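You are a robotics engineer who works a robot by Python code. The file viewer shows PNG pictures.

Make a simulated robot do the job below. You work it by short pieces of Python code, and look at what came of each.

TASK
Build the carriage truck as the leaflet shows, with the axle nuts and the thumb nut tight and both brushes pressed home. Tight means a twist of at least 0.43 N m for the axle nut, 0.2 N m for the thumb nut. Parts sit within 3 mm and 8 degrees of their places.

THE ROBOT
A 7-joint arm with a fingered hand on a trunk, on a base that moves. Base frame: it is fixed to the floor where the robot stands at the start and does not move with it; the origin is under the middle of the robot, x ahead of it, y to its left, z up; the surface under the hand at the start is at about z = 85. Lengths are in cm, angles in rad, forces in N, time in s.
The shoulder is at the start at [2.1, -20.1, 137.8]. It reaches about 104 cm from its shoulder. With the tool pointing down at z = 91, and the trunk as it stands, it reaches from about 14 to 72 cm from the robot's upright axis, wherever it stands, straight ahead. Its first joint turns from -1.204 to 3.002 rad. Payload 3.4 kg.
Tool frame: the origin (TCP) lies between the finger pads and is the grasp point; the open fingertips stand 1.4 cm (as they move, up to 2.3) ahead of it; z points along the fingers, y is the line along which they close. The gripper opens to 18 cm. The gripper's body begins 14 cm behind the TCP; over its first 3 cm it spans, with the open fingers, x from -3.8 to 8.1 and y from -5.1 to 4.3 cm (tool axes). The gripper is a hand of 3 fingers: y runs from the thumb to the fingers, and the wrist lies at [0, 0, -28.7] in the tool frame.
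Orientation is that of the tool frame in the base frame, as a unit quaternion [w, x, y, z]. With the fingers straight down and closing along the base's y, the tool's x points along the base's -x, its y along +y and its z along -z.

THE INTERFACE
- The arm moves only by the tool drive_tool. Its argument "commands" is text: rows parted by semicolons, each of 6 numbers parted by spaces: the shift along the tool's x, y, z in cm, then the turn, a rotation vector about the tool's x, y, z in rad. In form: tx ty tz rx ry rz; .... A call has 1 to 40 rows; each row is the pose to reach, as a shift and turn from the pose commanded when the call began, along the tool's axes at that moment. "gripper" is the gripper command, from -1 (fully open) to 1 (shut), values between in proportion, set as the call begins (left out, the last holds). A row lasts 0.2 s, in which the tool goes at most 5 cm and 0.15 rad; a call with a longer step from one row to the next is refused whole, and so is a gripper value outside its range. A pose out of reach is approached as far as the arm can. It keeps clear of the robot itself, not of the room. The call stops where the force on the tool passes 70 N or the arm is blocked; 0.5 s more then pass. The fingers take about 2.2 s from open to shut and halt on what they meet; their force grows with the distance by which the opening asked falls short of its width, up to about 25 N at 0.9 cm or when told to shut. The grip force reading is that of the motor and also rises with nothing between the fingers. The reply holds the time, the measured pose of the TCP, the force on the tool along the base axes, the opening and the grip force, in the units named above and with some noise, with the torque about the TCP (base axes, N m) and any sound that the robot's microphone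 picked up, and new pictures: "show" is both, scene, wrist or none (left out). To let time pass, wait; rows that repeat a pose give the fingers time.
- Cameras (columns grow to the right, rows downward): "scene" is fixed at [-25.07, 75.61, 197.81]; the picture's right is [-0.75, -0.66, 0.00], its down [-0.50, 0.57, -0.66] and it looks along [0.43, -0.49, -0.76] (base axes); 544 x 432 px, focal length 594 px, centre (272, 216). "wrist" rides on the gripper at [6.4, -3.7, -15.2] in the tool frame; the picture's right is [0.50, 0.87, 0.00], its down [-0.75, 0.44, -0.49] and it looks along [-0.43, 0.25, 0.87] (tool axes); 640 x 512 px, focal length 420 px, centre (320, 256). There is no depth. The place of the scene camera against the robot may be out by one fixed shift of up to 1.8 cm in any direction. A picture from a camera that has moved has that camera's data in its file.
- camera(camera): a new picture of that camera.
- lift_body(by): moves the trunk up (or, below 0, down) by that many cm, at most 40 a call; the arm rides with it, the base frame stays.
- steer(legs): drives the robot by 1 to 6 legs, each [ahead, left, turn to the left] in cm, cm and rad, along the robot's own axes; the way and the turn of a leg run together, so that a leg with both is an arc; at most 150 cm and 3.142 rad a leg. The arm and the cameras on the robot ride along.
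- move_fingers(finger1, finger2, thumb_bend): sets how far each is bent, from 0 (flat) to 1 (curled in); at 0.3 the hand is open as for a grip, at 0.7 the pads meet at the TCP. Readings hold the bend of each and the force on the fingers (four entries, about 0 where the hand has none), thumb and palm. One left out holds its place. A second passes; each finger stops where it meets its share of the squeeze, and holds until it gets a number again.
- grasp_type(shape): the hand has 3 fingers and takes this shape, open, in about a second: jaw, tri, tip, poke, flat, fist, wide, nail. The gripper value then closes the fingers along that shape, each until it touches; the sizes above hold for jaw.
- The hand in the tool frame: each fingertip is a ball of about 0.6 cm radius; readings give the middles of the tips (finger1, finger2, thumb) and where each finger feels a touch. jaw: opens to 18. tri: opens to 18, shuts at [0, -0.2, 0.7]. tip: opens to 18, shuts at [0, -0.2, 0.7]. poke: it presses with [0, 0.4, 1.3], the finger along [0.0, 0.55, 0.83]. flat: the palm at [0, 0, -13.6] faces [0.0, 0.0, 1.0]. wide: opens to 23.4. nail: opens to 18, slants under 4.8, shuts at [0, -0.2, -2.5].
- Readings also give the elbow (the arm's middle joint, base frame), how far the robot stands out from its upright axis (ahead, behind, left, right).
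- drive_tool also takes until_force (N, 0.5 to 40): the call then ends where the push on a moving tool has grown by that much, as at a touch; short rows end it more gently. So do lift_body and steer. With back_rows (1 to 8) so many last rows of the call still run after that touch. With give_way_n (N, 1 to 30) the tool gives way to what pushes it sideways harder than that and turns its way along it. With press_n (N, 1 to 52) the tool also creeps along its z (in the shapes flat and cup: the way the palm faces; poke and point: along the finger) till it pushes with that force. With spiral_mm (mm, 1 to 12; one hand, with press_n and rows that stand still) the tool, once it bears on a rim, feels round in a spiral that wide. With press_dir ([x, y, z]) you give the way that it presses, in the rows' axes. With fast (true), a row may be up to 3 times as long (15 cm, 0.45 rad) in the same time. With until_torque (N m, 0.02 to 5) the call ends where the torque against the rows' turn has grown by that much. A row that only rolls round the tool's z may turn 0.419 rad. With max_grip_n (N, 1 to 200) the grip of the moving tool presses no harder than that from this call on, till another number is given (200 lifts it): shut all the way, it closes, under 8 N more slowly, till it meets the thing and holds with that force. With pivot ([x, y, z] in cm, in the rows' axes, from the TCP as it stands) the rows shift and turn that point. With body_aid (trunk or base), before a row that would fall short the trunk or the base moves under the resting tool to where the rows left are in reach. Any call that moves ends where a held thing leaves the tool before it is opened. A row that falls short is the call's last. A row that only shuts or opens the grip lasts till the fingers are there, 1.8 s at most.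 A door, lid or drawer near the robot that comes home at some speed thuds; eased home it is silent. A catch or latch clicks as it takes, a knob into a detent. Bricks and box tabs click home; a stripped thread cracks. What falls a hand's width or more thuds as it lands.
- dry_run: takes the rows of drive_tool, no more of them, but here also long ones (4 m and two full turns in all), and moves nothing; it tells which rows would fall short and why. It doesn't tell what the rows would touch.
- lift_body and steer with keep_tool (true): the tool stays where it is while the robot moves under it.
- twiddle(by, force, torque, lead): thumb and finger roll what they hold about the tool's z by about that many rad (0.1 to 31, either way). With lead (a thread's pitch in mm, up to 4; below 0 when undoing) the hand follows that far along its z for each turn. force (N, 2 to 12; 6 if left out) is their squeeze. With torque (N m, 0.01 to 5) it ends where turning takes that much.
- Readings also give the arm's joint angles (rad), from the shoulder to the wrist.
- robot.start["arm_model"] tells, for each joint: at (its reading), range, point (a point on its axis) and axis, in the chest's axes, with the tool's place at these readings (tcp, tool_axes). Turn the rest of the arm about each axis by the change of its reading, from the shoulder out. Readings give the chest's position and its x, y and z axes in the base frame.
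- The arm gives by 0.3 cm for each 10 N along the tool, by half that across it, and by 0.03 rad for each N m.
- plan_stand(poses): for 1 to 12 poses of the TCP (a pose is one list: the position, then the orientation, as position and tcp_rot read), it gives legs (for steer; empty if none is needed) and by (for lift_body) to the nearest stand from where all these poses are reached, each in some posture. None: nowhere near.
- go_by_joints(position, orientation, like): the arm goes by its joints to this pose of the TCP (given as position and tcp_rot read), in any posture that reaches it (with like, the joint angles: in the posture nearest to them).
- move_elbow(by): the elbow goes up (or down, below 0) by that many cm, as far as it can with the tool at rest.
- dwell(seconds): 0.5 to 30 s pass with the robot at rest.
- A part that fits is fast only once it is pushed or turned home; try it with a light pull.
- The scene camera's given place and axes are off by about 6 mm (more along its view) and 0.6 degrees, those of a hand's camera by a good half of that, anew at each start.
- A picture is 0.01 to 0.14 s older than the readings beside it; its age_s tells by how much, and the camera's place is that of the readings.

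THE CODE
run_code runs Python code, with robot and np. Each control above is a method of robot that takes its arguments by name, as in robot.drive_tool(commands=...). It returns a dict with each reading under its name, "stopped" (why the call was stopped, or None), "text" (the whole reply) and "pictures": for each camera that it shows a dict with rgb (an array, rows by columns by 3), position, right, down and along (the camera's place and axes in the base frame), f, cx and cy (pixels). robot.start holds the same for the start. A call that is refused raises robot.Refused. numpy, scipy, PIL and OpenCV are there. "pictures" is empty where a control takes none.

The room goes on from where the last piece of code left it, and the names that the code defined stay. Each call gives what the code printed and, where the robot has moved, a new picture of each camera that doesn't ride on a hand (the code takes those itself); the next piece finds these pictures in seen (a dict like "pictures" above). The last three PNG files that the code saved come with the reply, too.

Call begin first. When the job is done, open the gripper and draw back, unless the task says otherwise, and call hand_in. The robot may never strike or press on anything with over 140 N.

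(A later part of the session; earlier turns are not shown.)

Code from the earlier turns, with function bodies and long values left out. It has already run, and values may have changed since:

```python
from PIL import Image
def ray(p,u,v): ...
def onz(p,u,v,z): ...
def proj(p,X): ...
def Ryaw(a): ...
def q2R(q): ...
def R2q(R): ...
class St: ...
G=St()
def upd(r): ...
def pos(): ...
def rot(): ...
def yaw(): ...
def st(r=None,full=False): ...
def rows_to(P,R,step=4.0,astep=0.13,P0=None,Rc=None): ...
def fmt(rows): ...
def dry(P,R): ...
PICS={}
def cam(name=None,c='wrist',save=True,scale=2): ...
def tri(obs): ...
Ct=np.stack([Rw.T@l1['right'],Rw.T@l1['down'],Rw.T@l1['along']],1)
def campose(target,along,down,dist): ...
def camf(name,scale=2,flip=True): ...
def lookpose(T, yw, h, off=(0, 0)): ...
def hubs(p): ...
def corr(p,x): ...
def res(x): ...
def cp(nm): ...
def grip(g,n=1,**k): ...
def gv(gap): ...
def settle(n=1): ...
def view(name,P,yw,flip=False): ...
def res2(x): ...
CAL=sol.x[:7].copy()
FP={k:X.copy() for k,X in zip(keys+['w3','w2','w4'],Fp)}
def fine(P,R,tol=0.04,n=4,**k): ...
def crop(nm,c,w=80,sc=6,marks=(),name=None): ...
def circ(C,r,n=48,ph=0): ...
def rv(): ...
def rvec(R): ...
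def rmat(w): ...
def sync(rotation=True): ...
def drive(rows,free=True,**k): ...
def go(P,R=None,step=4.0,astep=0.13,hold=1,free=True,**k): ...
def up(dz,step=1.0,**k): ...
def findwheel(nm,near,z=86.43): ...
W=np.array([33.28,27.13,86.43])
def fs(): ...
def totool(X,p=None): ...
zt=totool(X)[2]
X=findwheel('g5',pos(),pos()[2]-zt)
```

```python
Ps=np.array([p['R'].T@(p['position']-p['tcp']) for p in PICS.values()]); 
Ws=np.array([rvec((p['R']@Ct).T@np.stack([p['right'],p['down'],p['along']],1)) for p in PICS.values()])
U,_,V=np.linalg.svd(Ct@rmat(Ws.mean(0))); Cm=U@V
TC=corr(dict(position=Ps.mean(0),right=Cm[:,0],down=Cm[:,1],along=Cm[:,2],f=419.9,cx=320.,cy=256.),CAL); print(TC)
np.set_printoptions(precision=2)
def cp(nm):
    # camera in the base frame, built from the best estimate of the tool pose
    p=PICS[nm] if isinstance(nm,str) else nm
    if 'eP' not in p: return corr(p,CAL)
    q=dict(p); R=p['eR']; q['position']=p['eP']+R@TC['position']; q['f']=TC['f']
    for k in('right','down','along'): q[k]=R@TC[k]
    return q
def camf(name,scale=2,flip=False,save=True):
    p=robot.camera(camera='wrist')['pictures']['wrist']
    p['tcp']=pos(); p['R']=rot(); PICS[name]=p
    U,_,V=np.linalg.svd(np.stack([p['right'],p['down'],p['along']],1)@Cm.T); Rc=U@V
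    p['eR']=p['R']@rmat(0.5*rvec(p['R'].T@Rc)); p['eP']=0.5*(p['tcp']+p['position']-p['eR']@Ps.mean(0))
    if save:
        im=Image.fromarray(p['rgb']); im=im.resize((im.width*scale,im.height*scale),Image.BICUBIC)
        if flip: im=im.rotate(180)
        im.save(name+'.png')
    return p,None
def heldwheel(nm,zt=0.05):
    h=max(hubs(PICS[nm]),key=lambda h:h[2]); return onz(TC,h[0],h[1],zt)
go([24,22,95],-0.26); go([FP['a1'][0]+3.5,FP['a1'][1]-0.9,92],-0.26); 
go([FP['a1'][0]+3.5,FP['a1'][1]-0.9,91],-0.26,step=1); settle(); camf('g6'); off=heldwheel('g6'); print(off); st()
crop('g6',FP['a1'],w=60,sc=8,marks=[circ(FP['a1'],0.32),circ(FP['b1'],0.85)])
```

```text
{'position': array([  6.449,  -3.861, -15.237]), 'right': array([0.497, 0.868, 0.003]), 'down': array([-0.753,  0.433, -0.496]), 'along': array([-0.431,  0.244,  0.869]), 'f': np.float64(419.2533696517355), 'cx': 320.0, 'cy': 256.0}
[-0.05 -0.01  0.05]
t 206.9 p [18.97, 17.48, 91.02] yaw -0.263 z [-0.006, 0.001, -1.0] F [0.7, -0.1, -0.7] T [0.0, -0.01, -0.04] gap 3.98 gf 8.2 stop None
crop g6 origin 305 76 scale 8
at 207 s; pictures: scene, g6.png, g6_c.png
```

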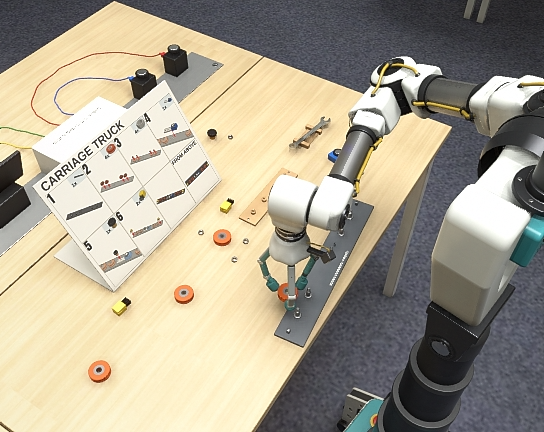

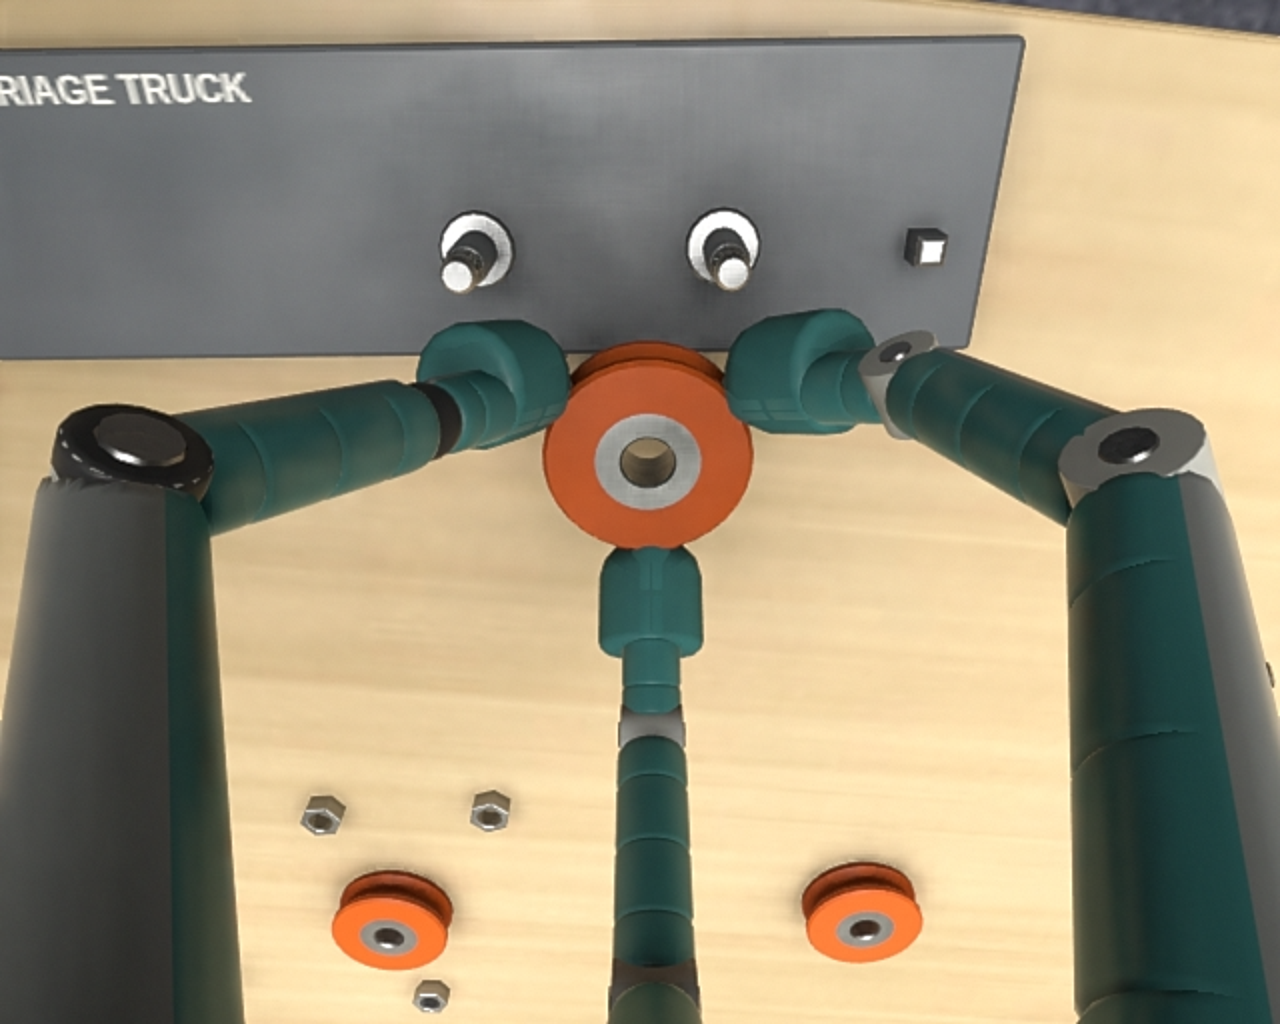

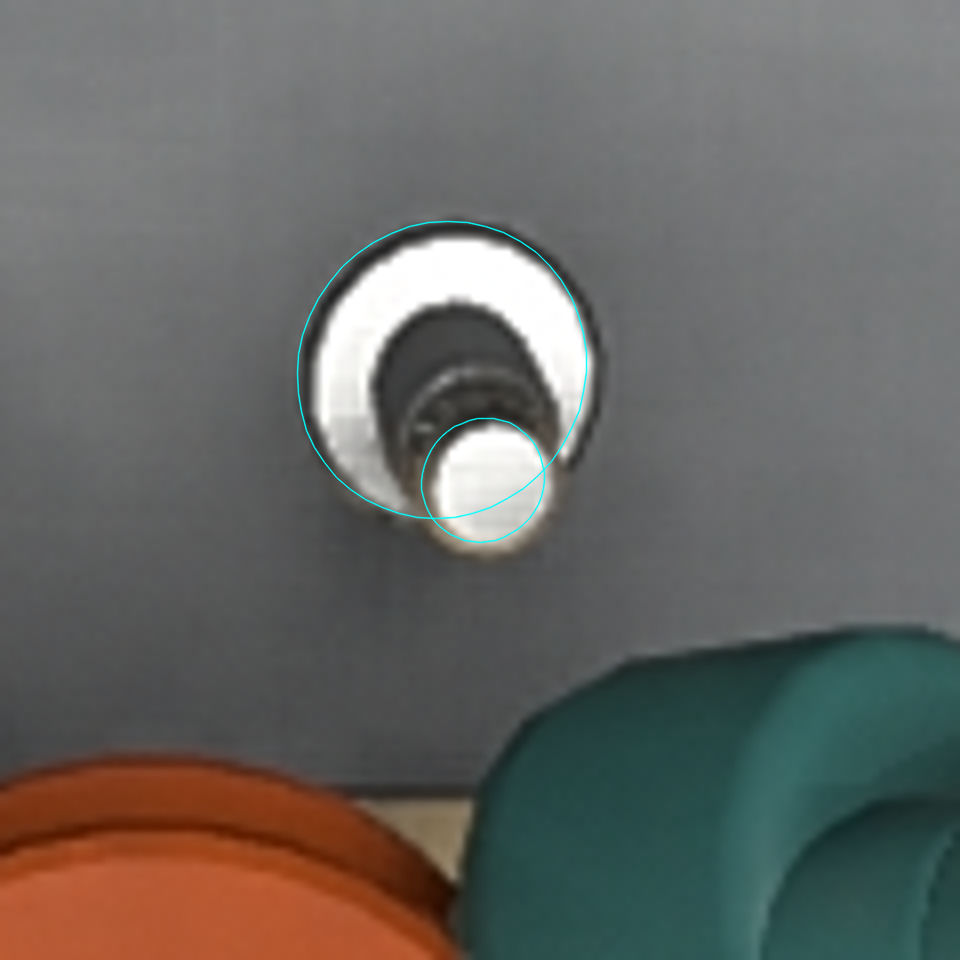

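```python
def over(X,off,z,R=None):
    R=G.cR if R is None else (Ryaw(R) if np.isscalar(R) else R)
    P=np.array(X,float)-R@np.array(off,float); P[2]=z; return P
def down(z,f=4,step=0.15,xy=None,**k):
    P=G.cP.copy(); P[2]=z
    if xy is not None: P[:2]=xy[:2]
    n=np.linalg.norm(P-G.cP)/step
    if n>38: step=np.linalg.norm(P-G.cP)/38
    r=go(P,None,step=step,until_force=f,**k); st(); return r
go(over(FP['a1'],off,90.6),step=1.5); settle(); st(); camf('g7')
down(87.2,f=4); settle(); st(); fs(); camf('g8')
```

```text
t 208.5 p [15.35, 18.43, 90.71] yaw -0.263 z [-0.008, -0.001, -1.0] F [0.1, -0.1, -1.1] T [-0.01, 0.01, 0.01] gap 3.98 gf 8.0 stop None
STOPPED stopped in row 22: the force on the tool changed by as much as was asked; the commanded pose now lies on the row's line, as far along as the tool got
t 213.3 p [15.31, 18.63, 87.75] yaw -0.263 z [-0.008, -0.001, -1.0] F [-1.1, -0.9, 1.1] T [0.0, -0.01, -0.01] gap 3.95 gf 11.9 stop stopped in row 22: the force on the tool changed by as much as was asked; the commanded pose now lies on the row's line, as far along as the tool got
t 213.8 p [15.33, 18.65, 87.74] yaw -0.263 z [-0.008, -0.001, -1.0] F [-1.1, -0.5, 0.0] T [-0.02, 0.01, -0.02] gap 4.01 gf 10.3 stop None
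   tips [[2.09, 1.05, 0.7], [-2.29, 1.25, 0.71], [-0.03, -2.61, 0.73]] ff [8.2, 7.5, 0.0, 0.1, 8.7, 0.0] gap 4.01 gf 10.3 {'mean force': [-1.36, -0.61, 0.39], 'touch': [[1.74, 1.01, 0.74], [-2.02, 0.99, 0.67], [0.11, -2.26, 0.7]]}
at 214 s; pictures: scene, g7.png, g8.png
```

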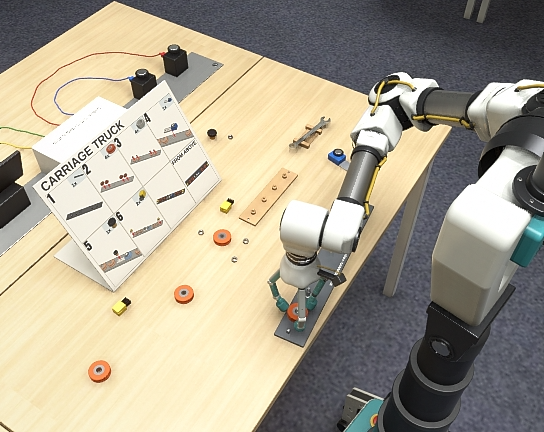

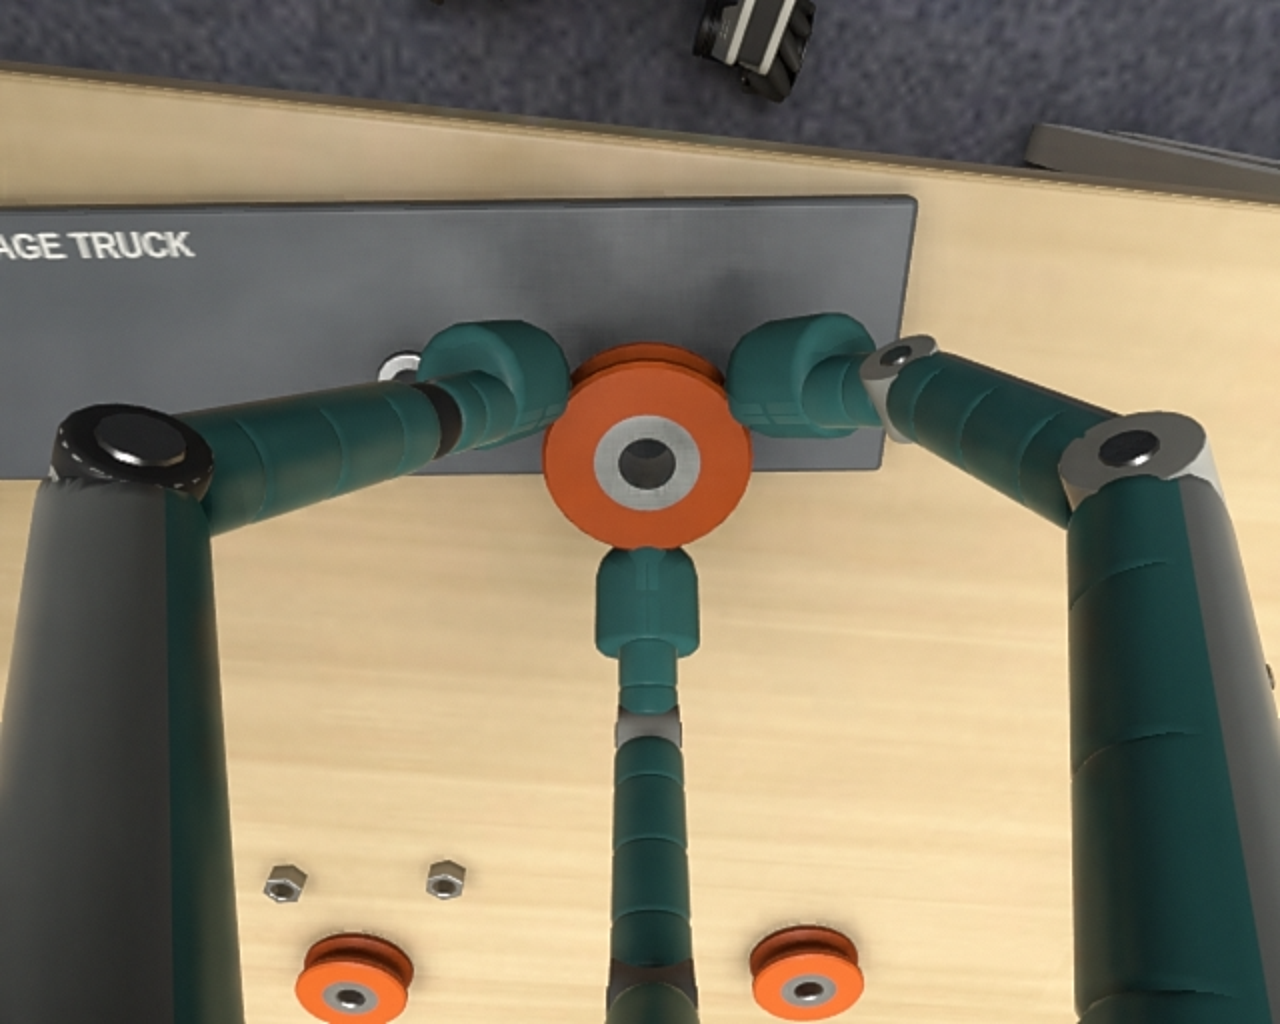

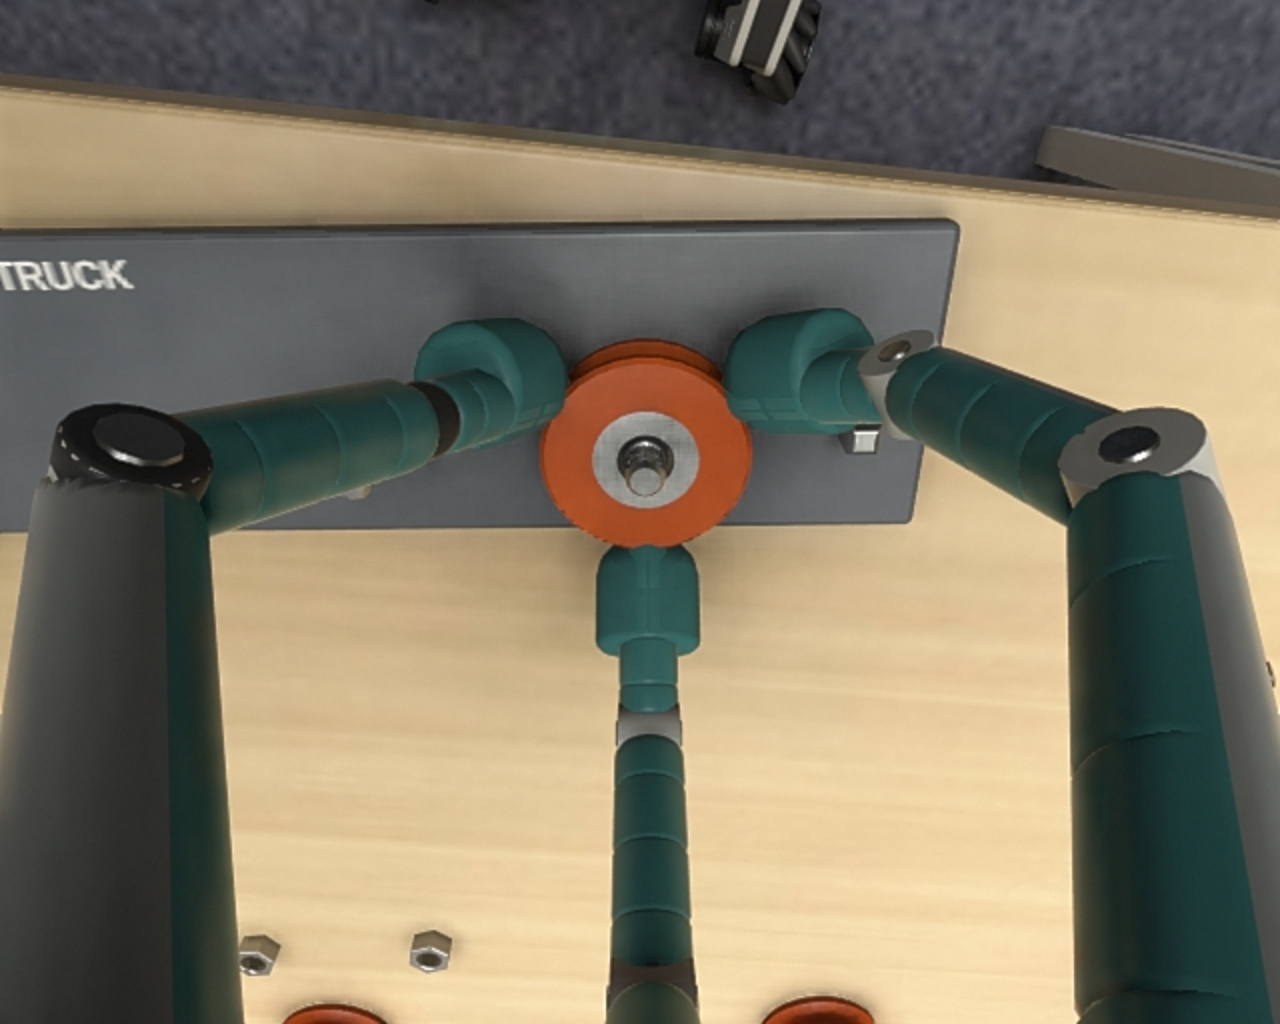

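```python
grip(gv(5.4),3); fs(); camf('g9',save=False); up(4,step=0.8); settle(); st(); camf('g10')
for nm in('g9','g10'):
    h=max(hubs(PICS[nm]),key=lambda h:h[2]); o,d=ray(cp(nm),h[0],h[1]); t=((FP['a1']-o)[:2]@d[:2])/(d[:2]@d[:2]); print(o+t*d)
crop('g10',FP['a1'],w=70,sc=7,marks=[circ(FP['a1'],0.32),circ([*FP['a1'][:2],87.4],2.15)])
```

```text
tips [[2.95, 1.63, 0.69], [-2.91, 1.63, 0.67], [0.01, -3.27, 0.69]] ff [0.0, 0.0, 0.0, 0.0, 0.0, 0.1] gap 5.46 gf 0.1 {'mean force': [-0.2, -0.29, 0.09]}
t 218.4 p [15.44, 18.56, 91.74] yaw -0.265 z [-0.008, -0.001, -1.0] F [0.9, -0.1, 0.0] T [0.02, 0.0, -0.02] gap 5.46 gf 0.1 stop None
[15.45 18.47 87.56]
[15.45 18.47 87.73]
crop g10 origin 250 130 scale 7
at 218 s; pictures: scene, g10.png, g10_c.png
```

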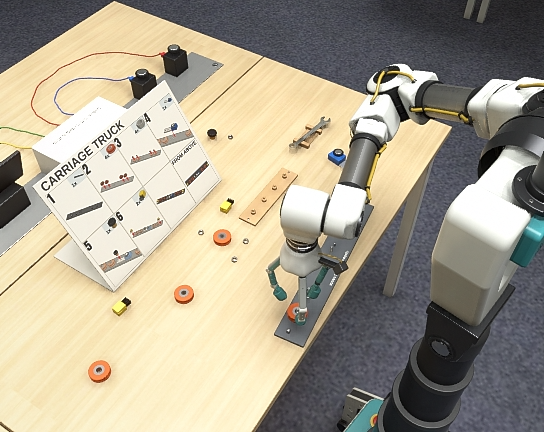

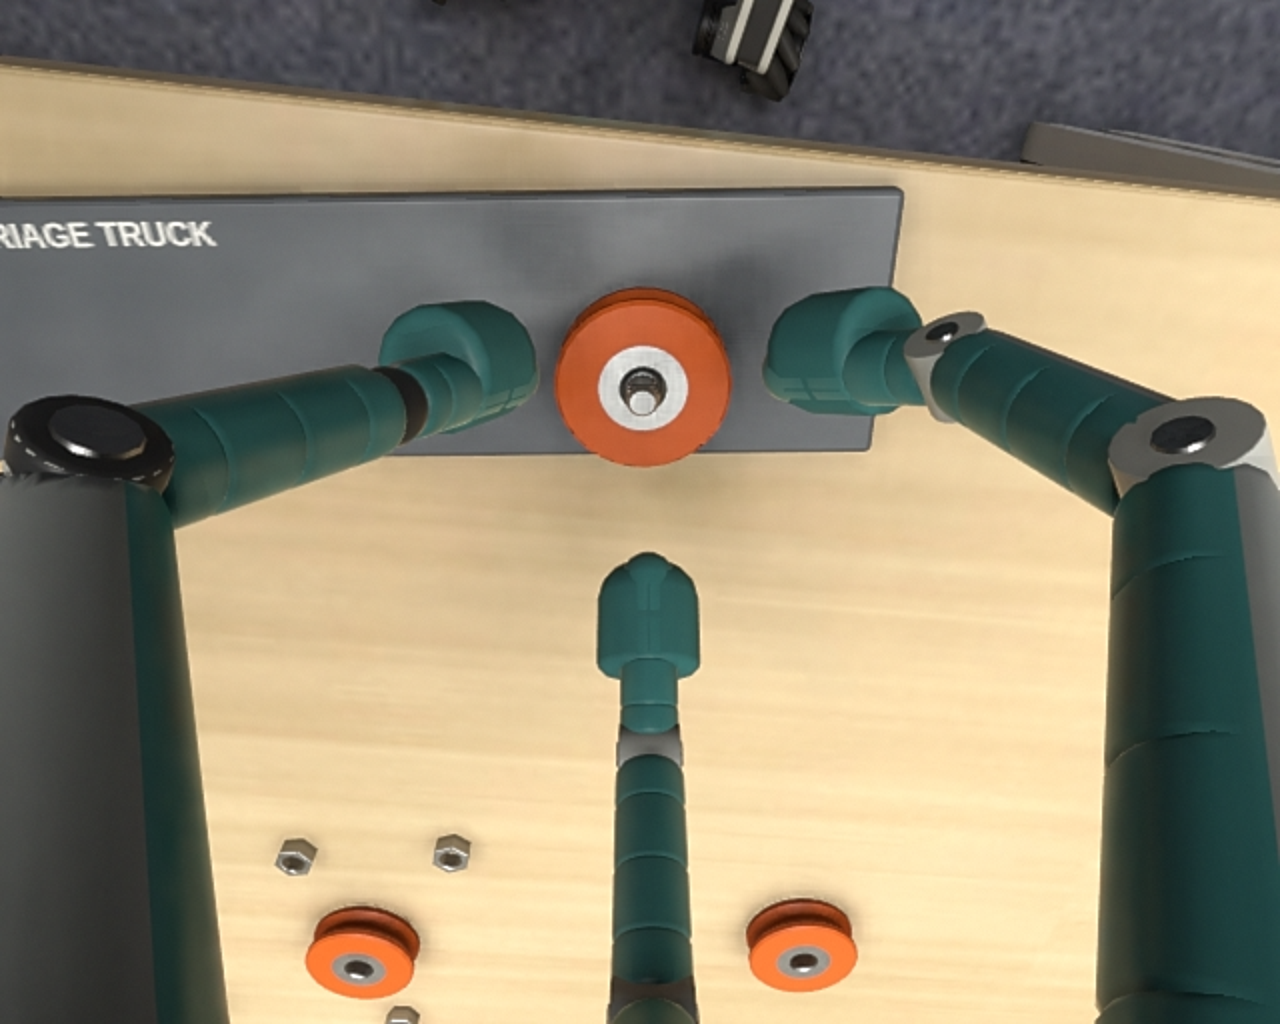

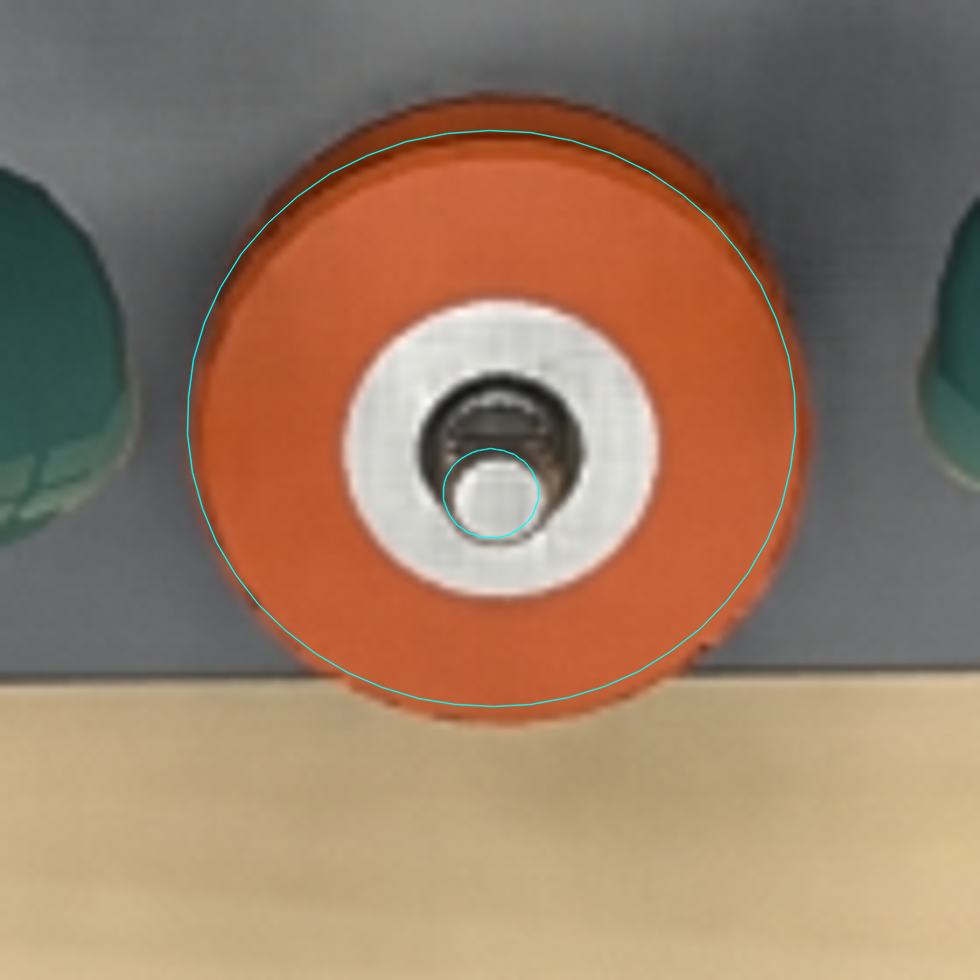

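```python
def pickwheel(W,yw):
    W=np.array(W,float)
    if pos()[2]<93: up(93.5-pos()[2],step=2)
    go([W[0],W[1],93.5],yw,gripper=gv(6.3)); go([W[0],W[1],89],yw,step=1.5); settle(2); camf('g2',save=False); W2=findwheel('g2',W); print('seen',W2)
    if np.linalg.norm(W2[:2]-W[:2])>0.7: camf('g2'); return False
    go([W2[0],W2[1],86.65],None,step=0.6,until_force=5); settle(); camf('g3',save=False); W3=findwheel('g3',W); print('seen',W3); st()
    if np.linalg.norm(W3[:2]-pos()[:2])>0.5: camf('g3'); return False
    grip(1,3,max_grip_n=12); fs(); up(1.5,step=0.5); up(5.5,step=2); settle(); fs(); camf('g5'); print(heldwheel('g5'))
    return 3.5<G.r['finger_gap']<4.5
def placewheel(k,yw):
    A_=FP[k]; go([A_[0]+3.5,A_[1],93.5],yw); go([A_[0]+3.5,A_[1],91.2],yw,step=1); settle(); camf('g6',save=False); off=heldwheel('g6'); print('off',off)
    crop('g6',A_,w=40,sc=8,marks=[circ(A_,0.32)])
    go(over(A_,off,90.6),step=1.5); settle(); st()
    down(87.2,f=4); settle(); st(); camf('g8'); return pos()[2]<88.0
if pickwheel([37.98,31.1,86.43],0.26): print(placewheel('a2',0.26))
```

```text
seen [38.03 31.05 86.43]
seen [38.12 31.15 86.43]
t 225.2 p [38.17, 30.95, 86.8] yaw 0.257 z [-0.002, -0.0, -1.0] F [0.2, 0.8, -0.2] T [-0.01, -0.03, -0.03] gap 6.4 gf 0.0 stop None
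   tips [[2.23, 1.21, 0.69], [-2.32, 1.34, 0.73], [-0.05, -2.43, 0.69]] ff [8.8, 8.6, 0.1, 0.1, 8.3, 0.0] gap 3.97 gf 10.2 {'mean force': [-0.07, -0.16, 0.15], 'touch': [[1.81, 1.17, 0.72], [-1.86, 1.13, 0.68], [-0.01, -2.06, 0.7]]}
   tips [[2.23, 1.21, 0.69], [-2.12, 1.25, 0.63], [-0.05, -2.43, 0.69]] ff [8.8, 8.5, 0.0, 0.0, 8.4, 0.1] gap 3.96 gf 9.8 {'mean force': [0.31, 0.19, -0.24], 'touch': [[1.82, 1.09, 0.67], [-1.84, 1.07, 0.7], [-0.03, -2.09, 0.73]]}
[0.04 0.04 0.05]
off [0.05 0.03 0.05]
crop g6 origin 340 114 scale 8
t 236.9 p [17.07, 12.7, 90.9] yaw 0.257 z [-0.002, -0.0, -1.0] F [-0.8, 0.6, -1.5] T [-0.02, 0.03, 0.02] gap 3.9 gf 11.1 stop None
STOPPED stopped in row 8: the force on the tool changed by as much as was asked; the commanded pose now lies on the row's line, as far along as the tool got
t 238.9 p [17.07, 12.93, 89.95] yaw 0.257 z [-0.002, -0.0, -1.0] F [-0.3, -0.4, -0.8] T [0.0, 0.03, 0.0] gap 3.9 gf 11.8 stop stopped in row 8: the force on the tool changed by as much as was asked; the commanded pose now lies on the row's line, as far along as the tool got
t 239.4 p [17.06, 12.95, 89.94] yaw 0.257 z [-0.002, -0.0, -1.0] F [-0.7, -0.8, -0.8] T [0.0, -0.02, -0.02] gap 3.9 gf 12.4 stop None
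False
at 239 s; pictures: scene, g5.png, g6_c.png, g8.png
```

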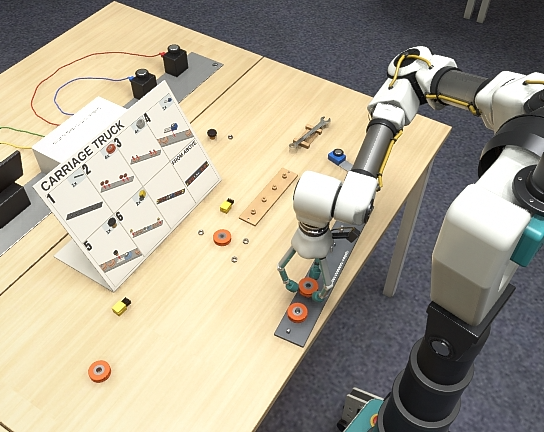

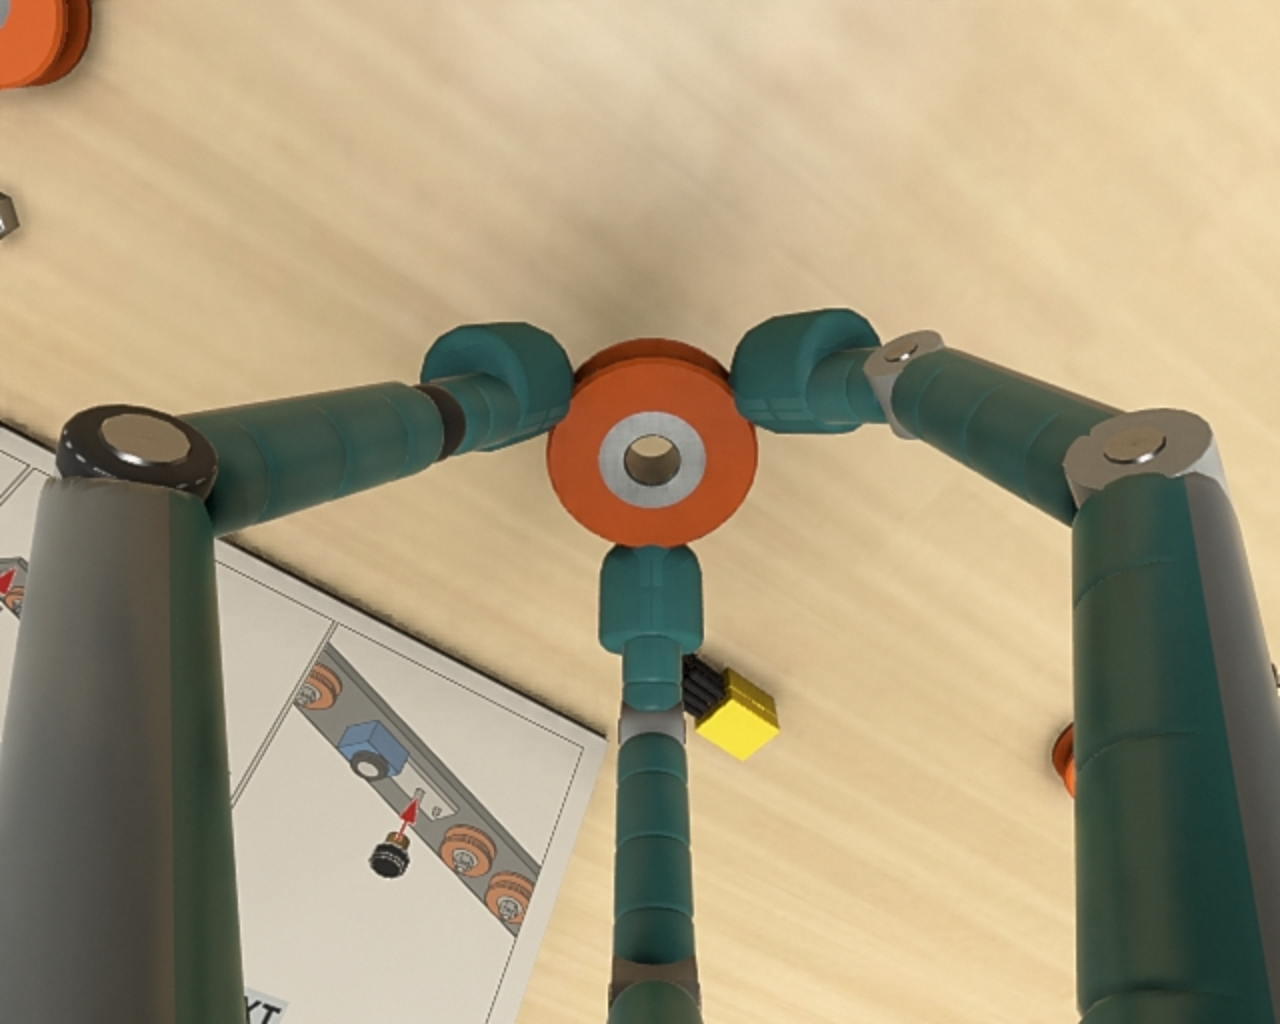

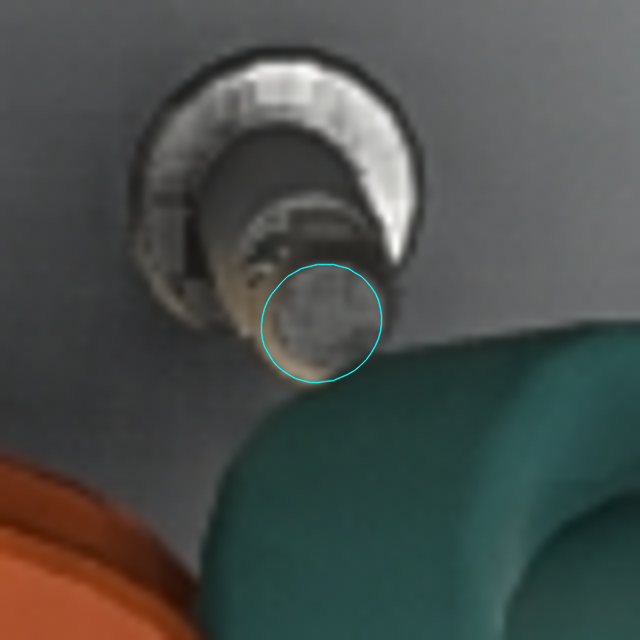

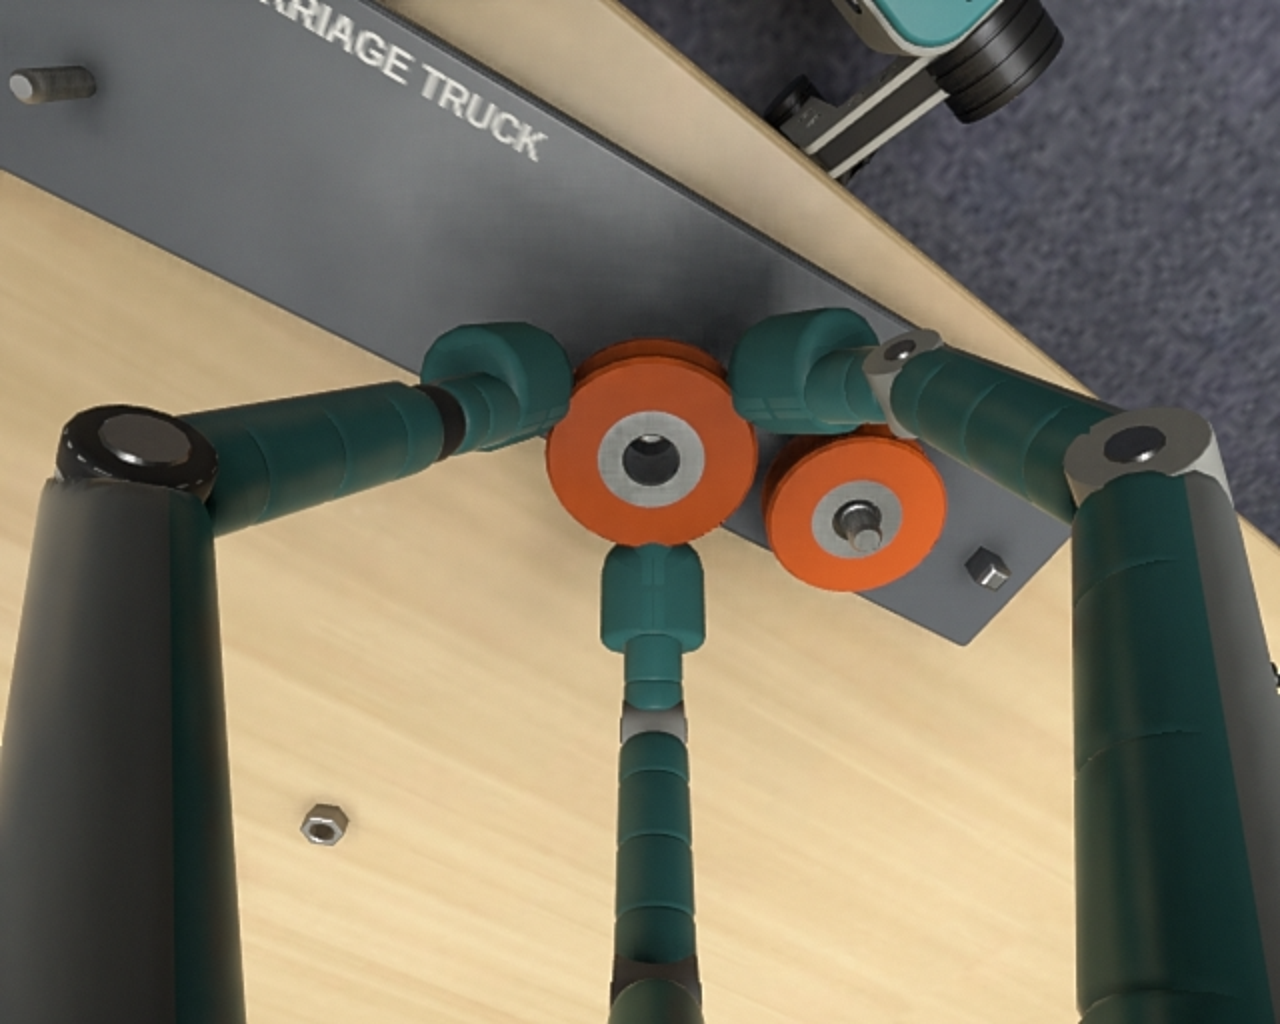

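```python
def chk(nm,d,sc=2):
    E=[]
    for k,(u,v) in d.items():
        X=onz(cp(nm),u/sc,v/sc,FP[k][2]); E.append(X-FP[k]); print(k,X,X-FP[k])
    return np.mean(E,0)
e=chk('g8',dict(a1=(866,539),stud=(23,86),sqL=(994,577),cL1=(963,645)))
p=PICS['g8']; off=heldwheel('g8'); print(p['eP'],p['eP']+p['eR']@off-FP['a2']-e)
crop('g8',(326,229),w=30,sc=12,marks=[circ(FP['a2']+e,0.32),circ(FP['a2']+e,0.4)])
```

```text
a1 [15.35 18.38 88.55] [-0.12 -0.02  0.  ]
stud [20.43 -0.1  87.76] [-0.    0.09  0.  ]
sqL [14.08 22.84 86.8 ] [-0.13 -0.07  0.  ]
cL1 [16.21 25.14 85.72] [-0.07  0.02  0.  ]
[16.99 12.89 89.94] [0.03 0.05 1.29]
crop g8 origin 296 199 scale 12
at 239 s; pictures: g8_c.png
```

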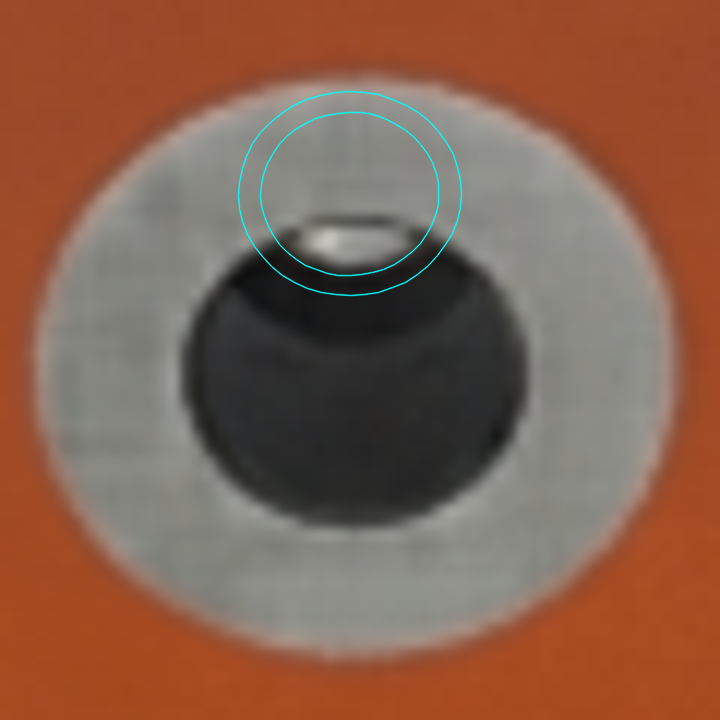

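```python
def press(n_,rows=5,**k):
    r=drive([np.zeros(6)]*rows,press_n=n_,**k); st(); print('   ',r['text'].split('\n')[-1] if not r['stopped'] else ''); return r
r=press(5,spiral_mm=3); print(r['text']); camf('g8')
```

```text
t 244.4 p [17.0, 12.79, 87.78] yaw 0.259 z [-0.012, 0.002, -1.0] F [-1.6, -0.5, 1.8] T [0.02, 0.04, 0.04] gap 3.87 gf 11.9 stop stopped in row 5: it sank and bears again, or is held from two sides; the commanded pose is now the measured one
    
time: 244.4
position: [17.0, 12.79, 87.78]
tcp_rot: [-0.006, -0.129, 0.992, 0.002]
wrist_force: [-1.6, -0.5, 1.8]
mean force: [-0.86, -0.7, 0.95]
wrist_torque: [0.02, 0.04, 0.04]
finger_gap: 3.87
finger_force: 11.9
shape: jaw
bend: [0.62, 0.62, 0.61]
finger forces: [11.0, 11.6, 0.0, 0.1, 10.9, 0.1]
fingertips: [[2.11, 1.2, 0.72], [-2.26, 1.28, 0.67], [-0.05, -2.39, 0.71]]
touch: [[1.82, 1.02, 0.74], [-1.9, 1.05, 0.68], [0.01, -2.05, 0.67]]
joint angles: [1.148, 0.48, -1.883, 2.258, 0.965, -1.443, 0.047]
elbow: [18.89, -22.9, 123.09]
joints allow a turn about the tool's z of: [3.491, -3.491]
the tool went since the first touch: [0.0, -0.04, -1.23]
trunk travel left (down, up): [-49.1, 5.2]
robot x, y, heading: [-15.33, 12.08, 0.001]
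stands out: [42.5, 27.1, 26.7, 42.9]
chest position: [-14.74, 11.66, 138.42]
chest axes: [[1.0, 0.0002, -0.0038], [-0.0002, 1.0, 0.0031], [0.0038, -0.0031, 1.0]]
stopped in row 5: it sank and bears again, or is held from two sides; the commanded pose is now the measured one
at 244 s; pictures: scene, g8.png
```

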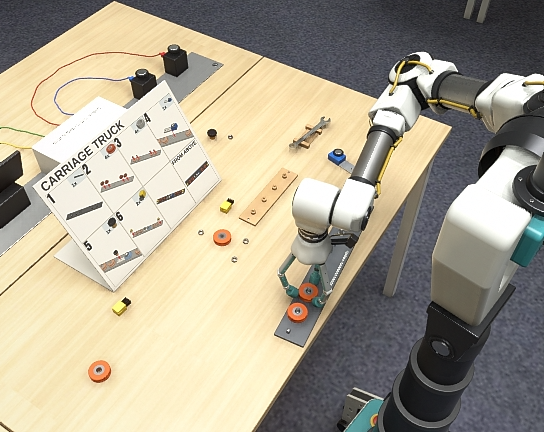

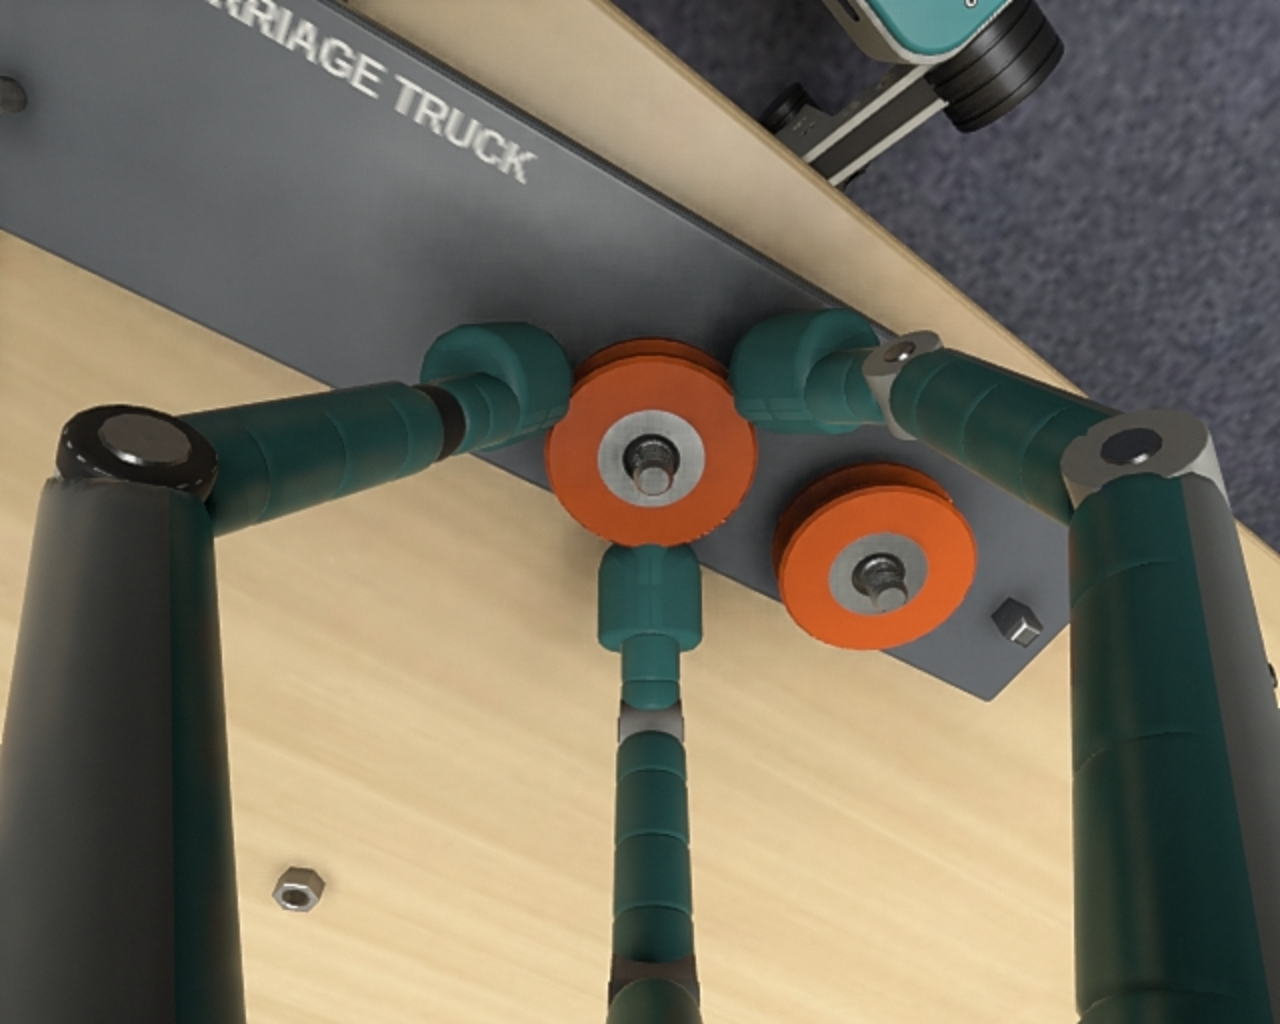

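```python
def relwheel():
    grip(gv(5.4),3); up(4,step=0.8); settle(); camf('g10')
relwheel()
if pickwheel([43.03,13.75,86.43],-0.26):
    ok=placewheel('a3',-0.26); print(ok)
    if not ok and pos()[2]<90.3: press(5,spiral_mm=3); camf('g8')
```

```text
seen [43.01 13.72 86.43]
seen [43.13 13.63 86.43]
t 255.0 p [43.23, 13.73, 86.48] yaw -0.257 z [-0.006, 0.003, -1.0] F [-0.5, -0.2, 1.9] T [0.03, -0.02, -0.02] gap 6.34 gf 0.1 stop None
   tips [[2.07, 1.34, 0.68], [-2.36, 1.29, 0.72], [-0.05, -2.31, 0.67]] ff [10.9, 11.3, 0.0, 0.1, 10.7, 0.0] gap 3.92 gf 11.5 {'mean force': [0.34, 0.39, 1.59], 'touch': [[1.8, 1.16, 0.7], [-2.12, 1.08, 0.78], [0.03, -2.0, 0.63]]}
   tips [[2.09, 1.13, 0.74], [-2.28, 1.35, 0.74], [-0.05, -2.31, 0.67]] ff [11.5, 11.3, 0.0, 0.1, 11.7, 0.0] gap 3.94 gf 11.8 {'mean force': [0.33, 0.25, -0.72], 'touch': [[1.79, 1.1, 0.72], [-2.0, 1.08, 0.65], [0.03, -1.99, 0.57]]}
[-0.11  0.18  0.05]
off [-0.17  0.09  0.05]
crop g6 origin 309 91 scale 8
t 265.1 p [21.85, -6.55, 90.69] yaw -0.257 z [-0.014, -0.002, -1.0] F [-0.7, 0.1, -0.8] T [0.01, 0.02, 0.0] gap 3.87 gf 12.4 stop None
STOPPED stopped in row 14: the force on the tool changed by as much as was asked; the commanded pose now lies on the row's line, as far along as the tool got
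t 268.5 p [21.99, -6.54, 88.91] yaw -0.257 z [-0.012, -0.002, -1.0] F [3.3, 0.3, 0.0] T [0.01, 0.01, -0.01] gap 3.89 gf 11.9 stop stopped in row 14: the force on the tool changed by as much as was asked; the commanded pose now lies on the row's line, as far along as the tool got
t 269.0 p [21.99, -6.54, 88.91] yaw -0.257 z [-0.012, -0.002, -1.0] F [2.5, 0.9, -0.1] T [-0.01, -0.03, 0.0] gap 3.89 gf 11.7 stop None
False
t 273.7 p [21.99, -6.52, 87.54] yaw -0.257 z [-0.026, -0.001, -1.0] F [0.0, -0.2, 1.9] T [-0.06, -0.01, 0.01] gap 3.89 gf 12.0 stop stopped in row 5: it sank and bears again, or is held from two sides; the commanded pose is now the measured one
at 274 s; pictures: scene, g5.png, g6_c.png, g8.png
```

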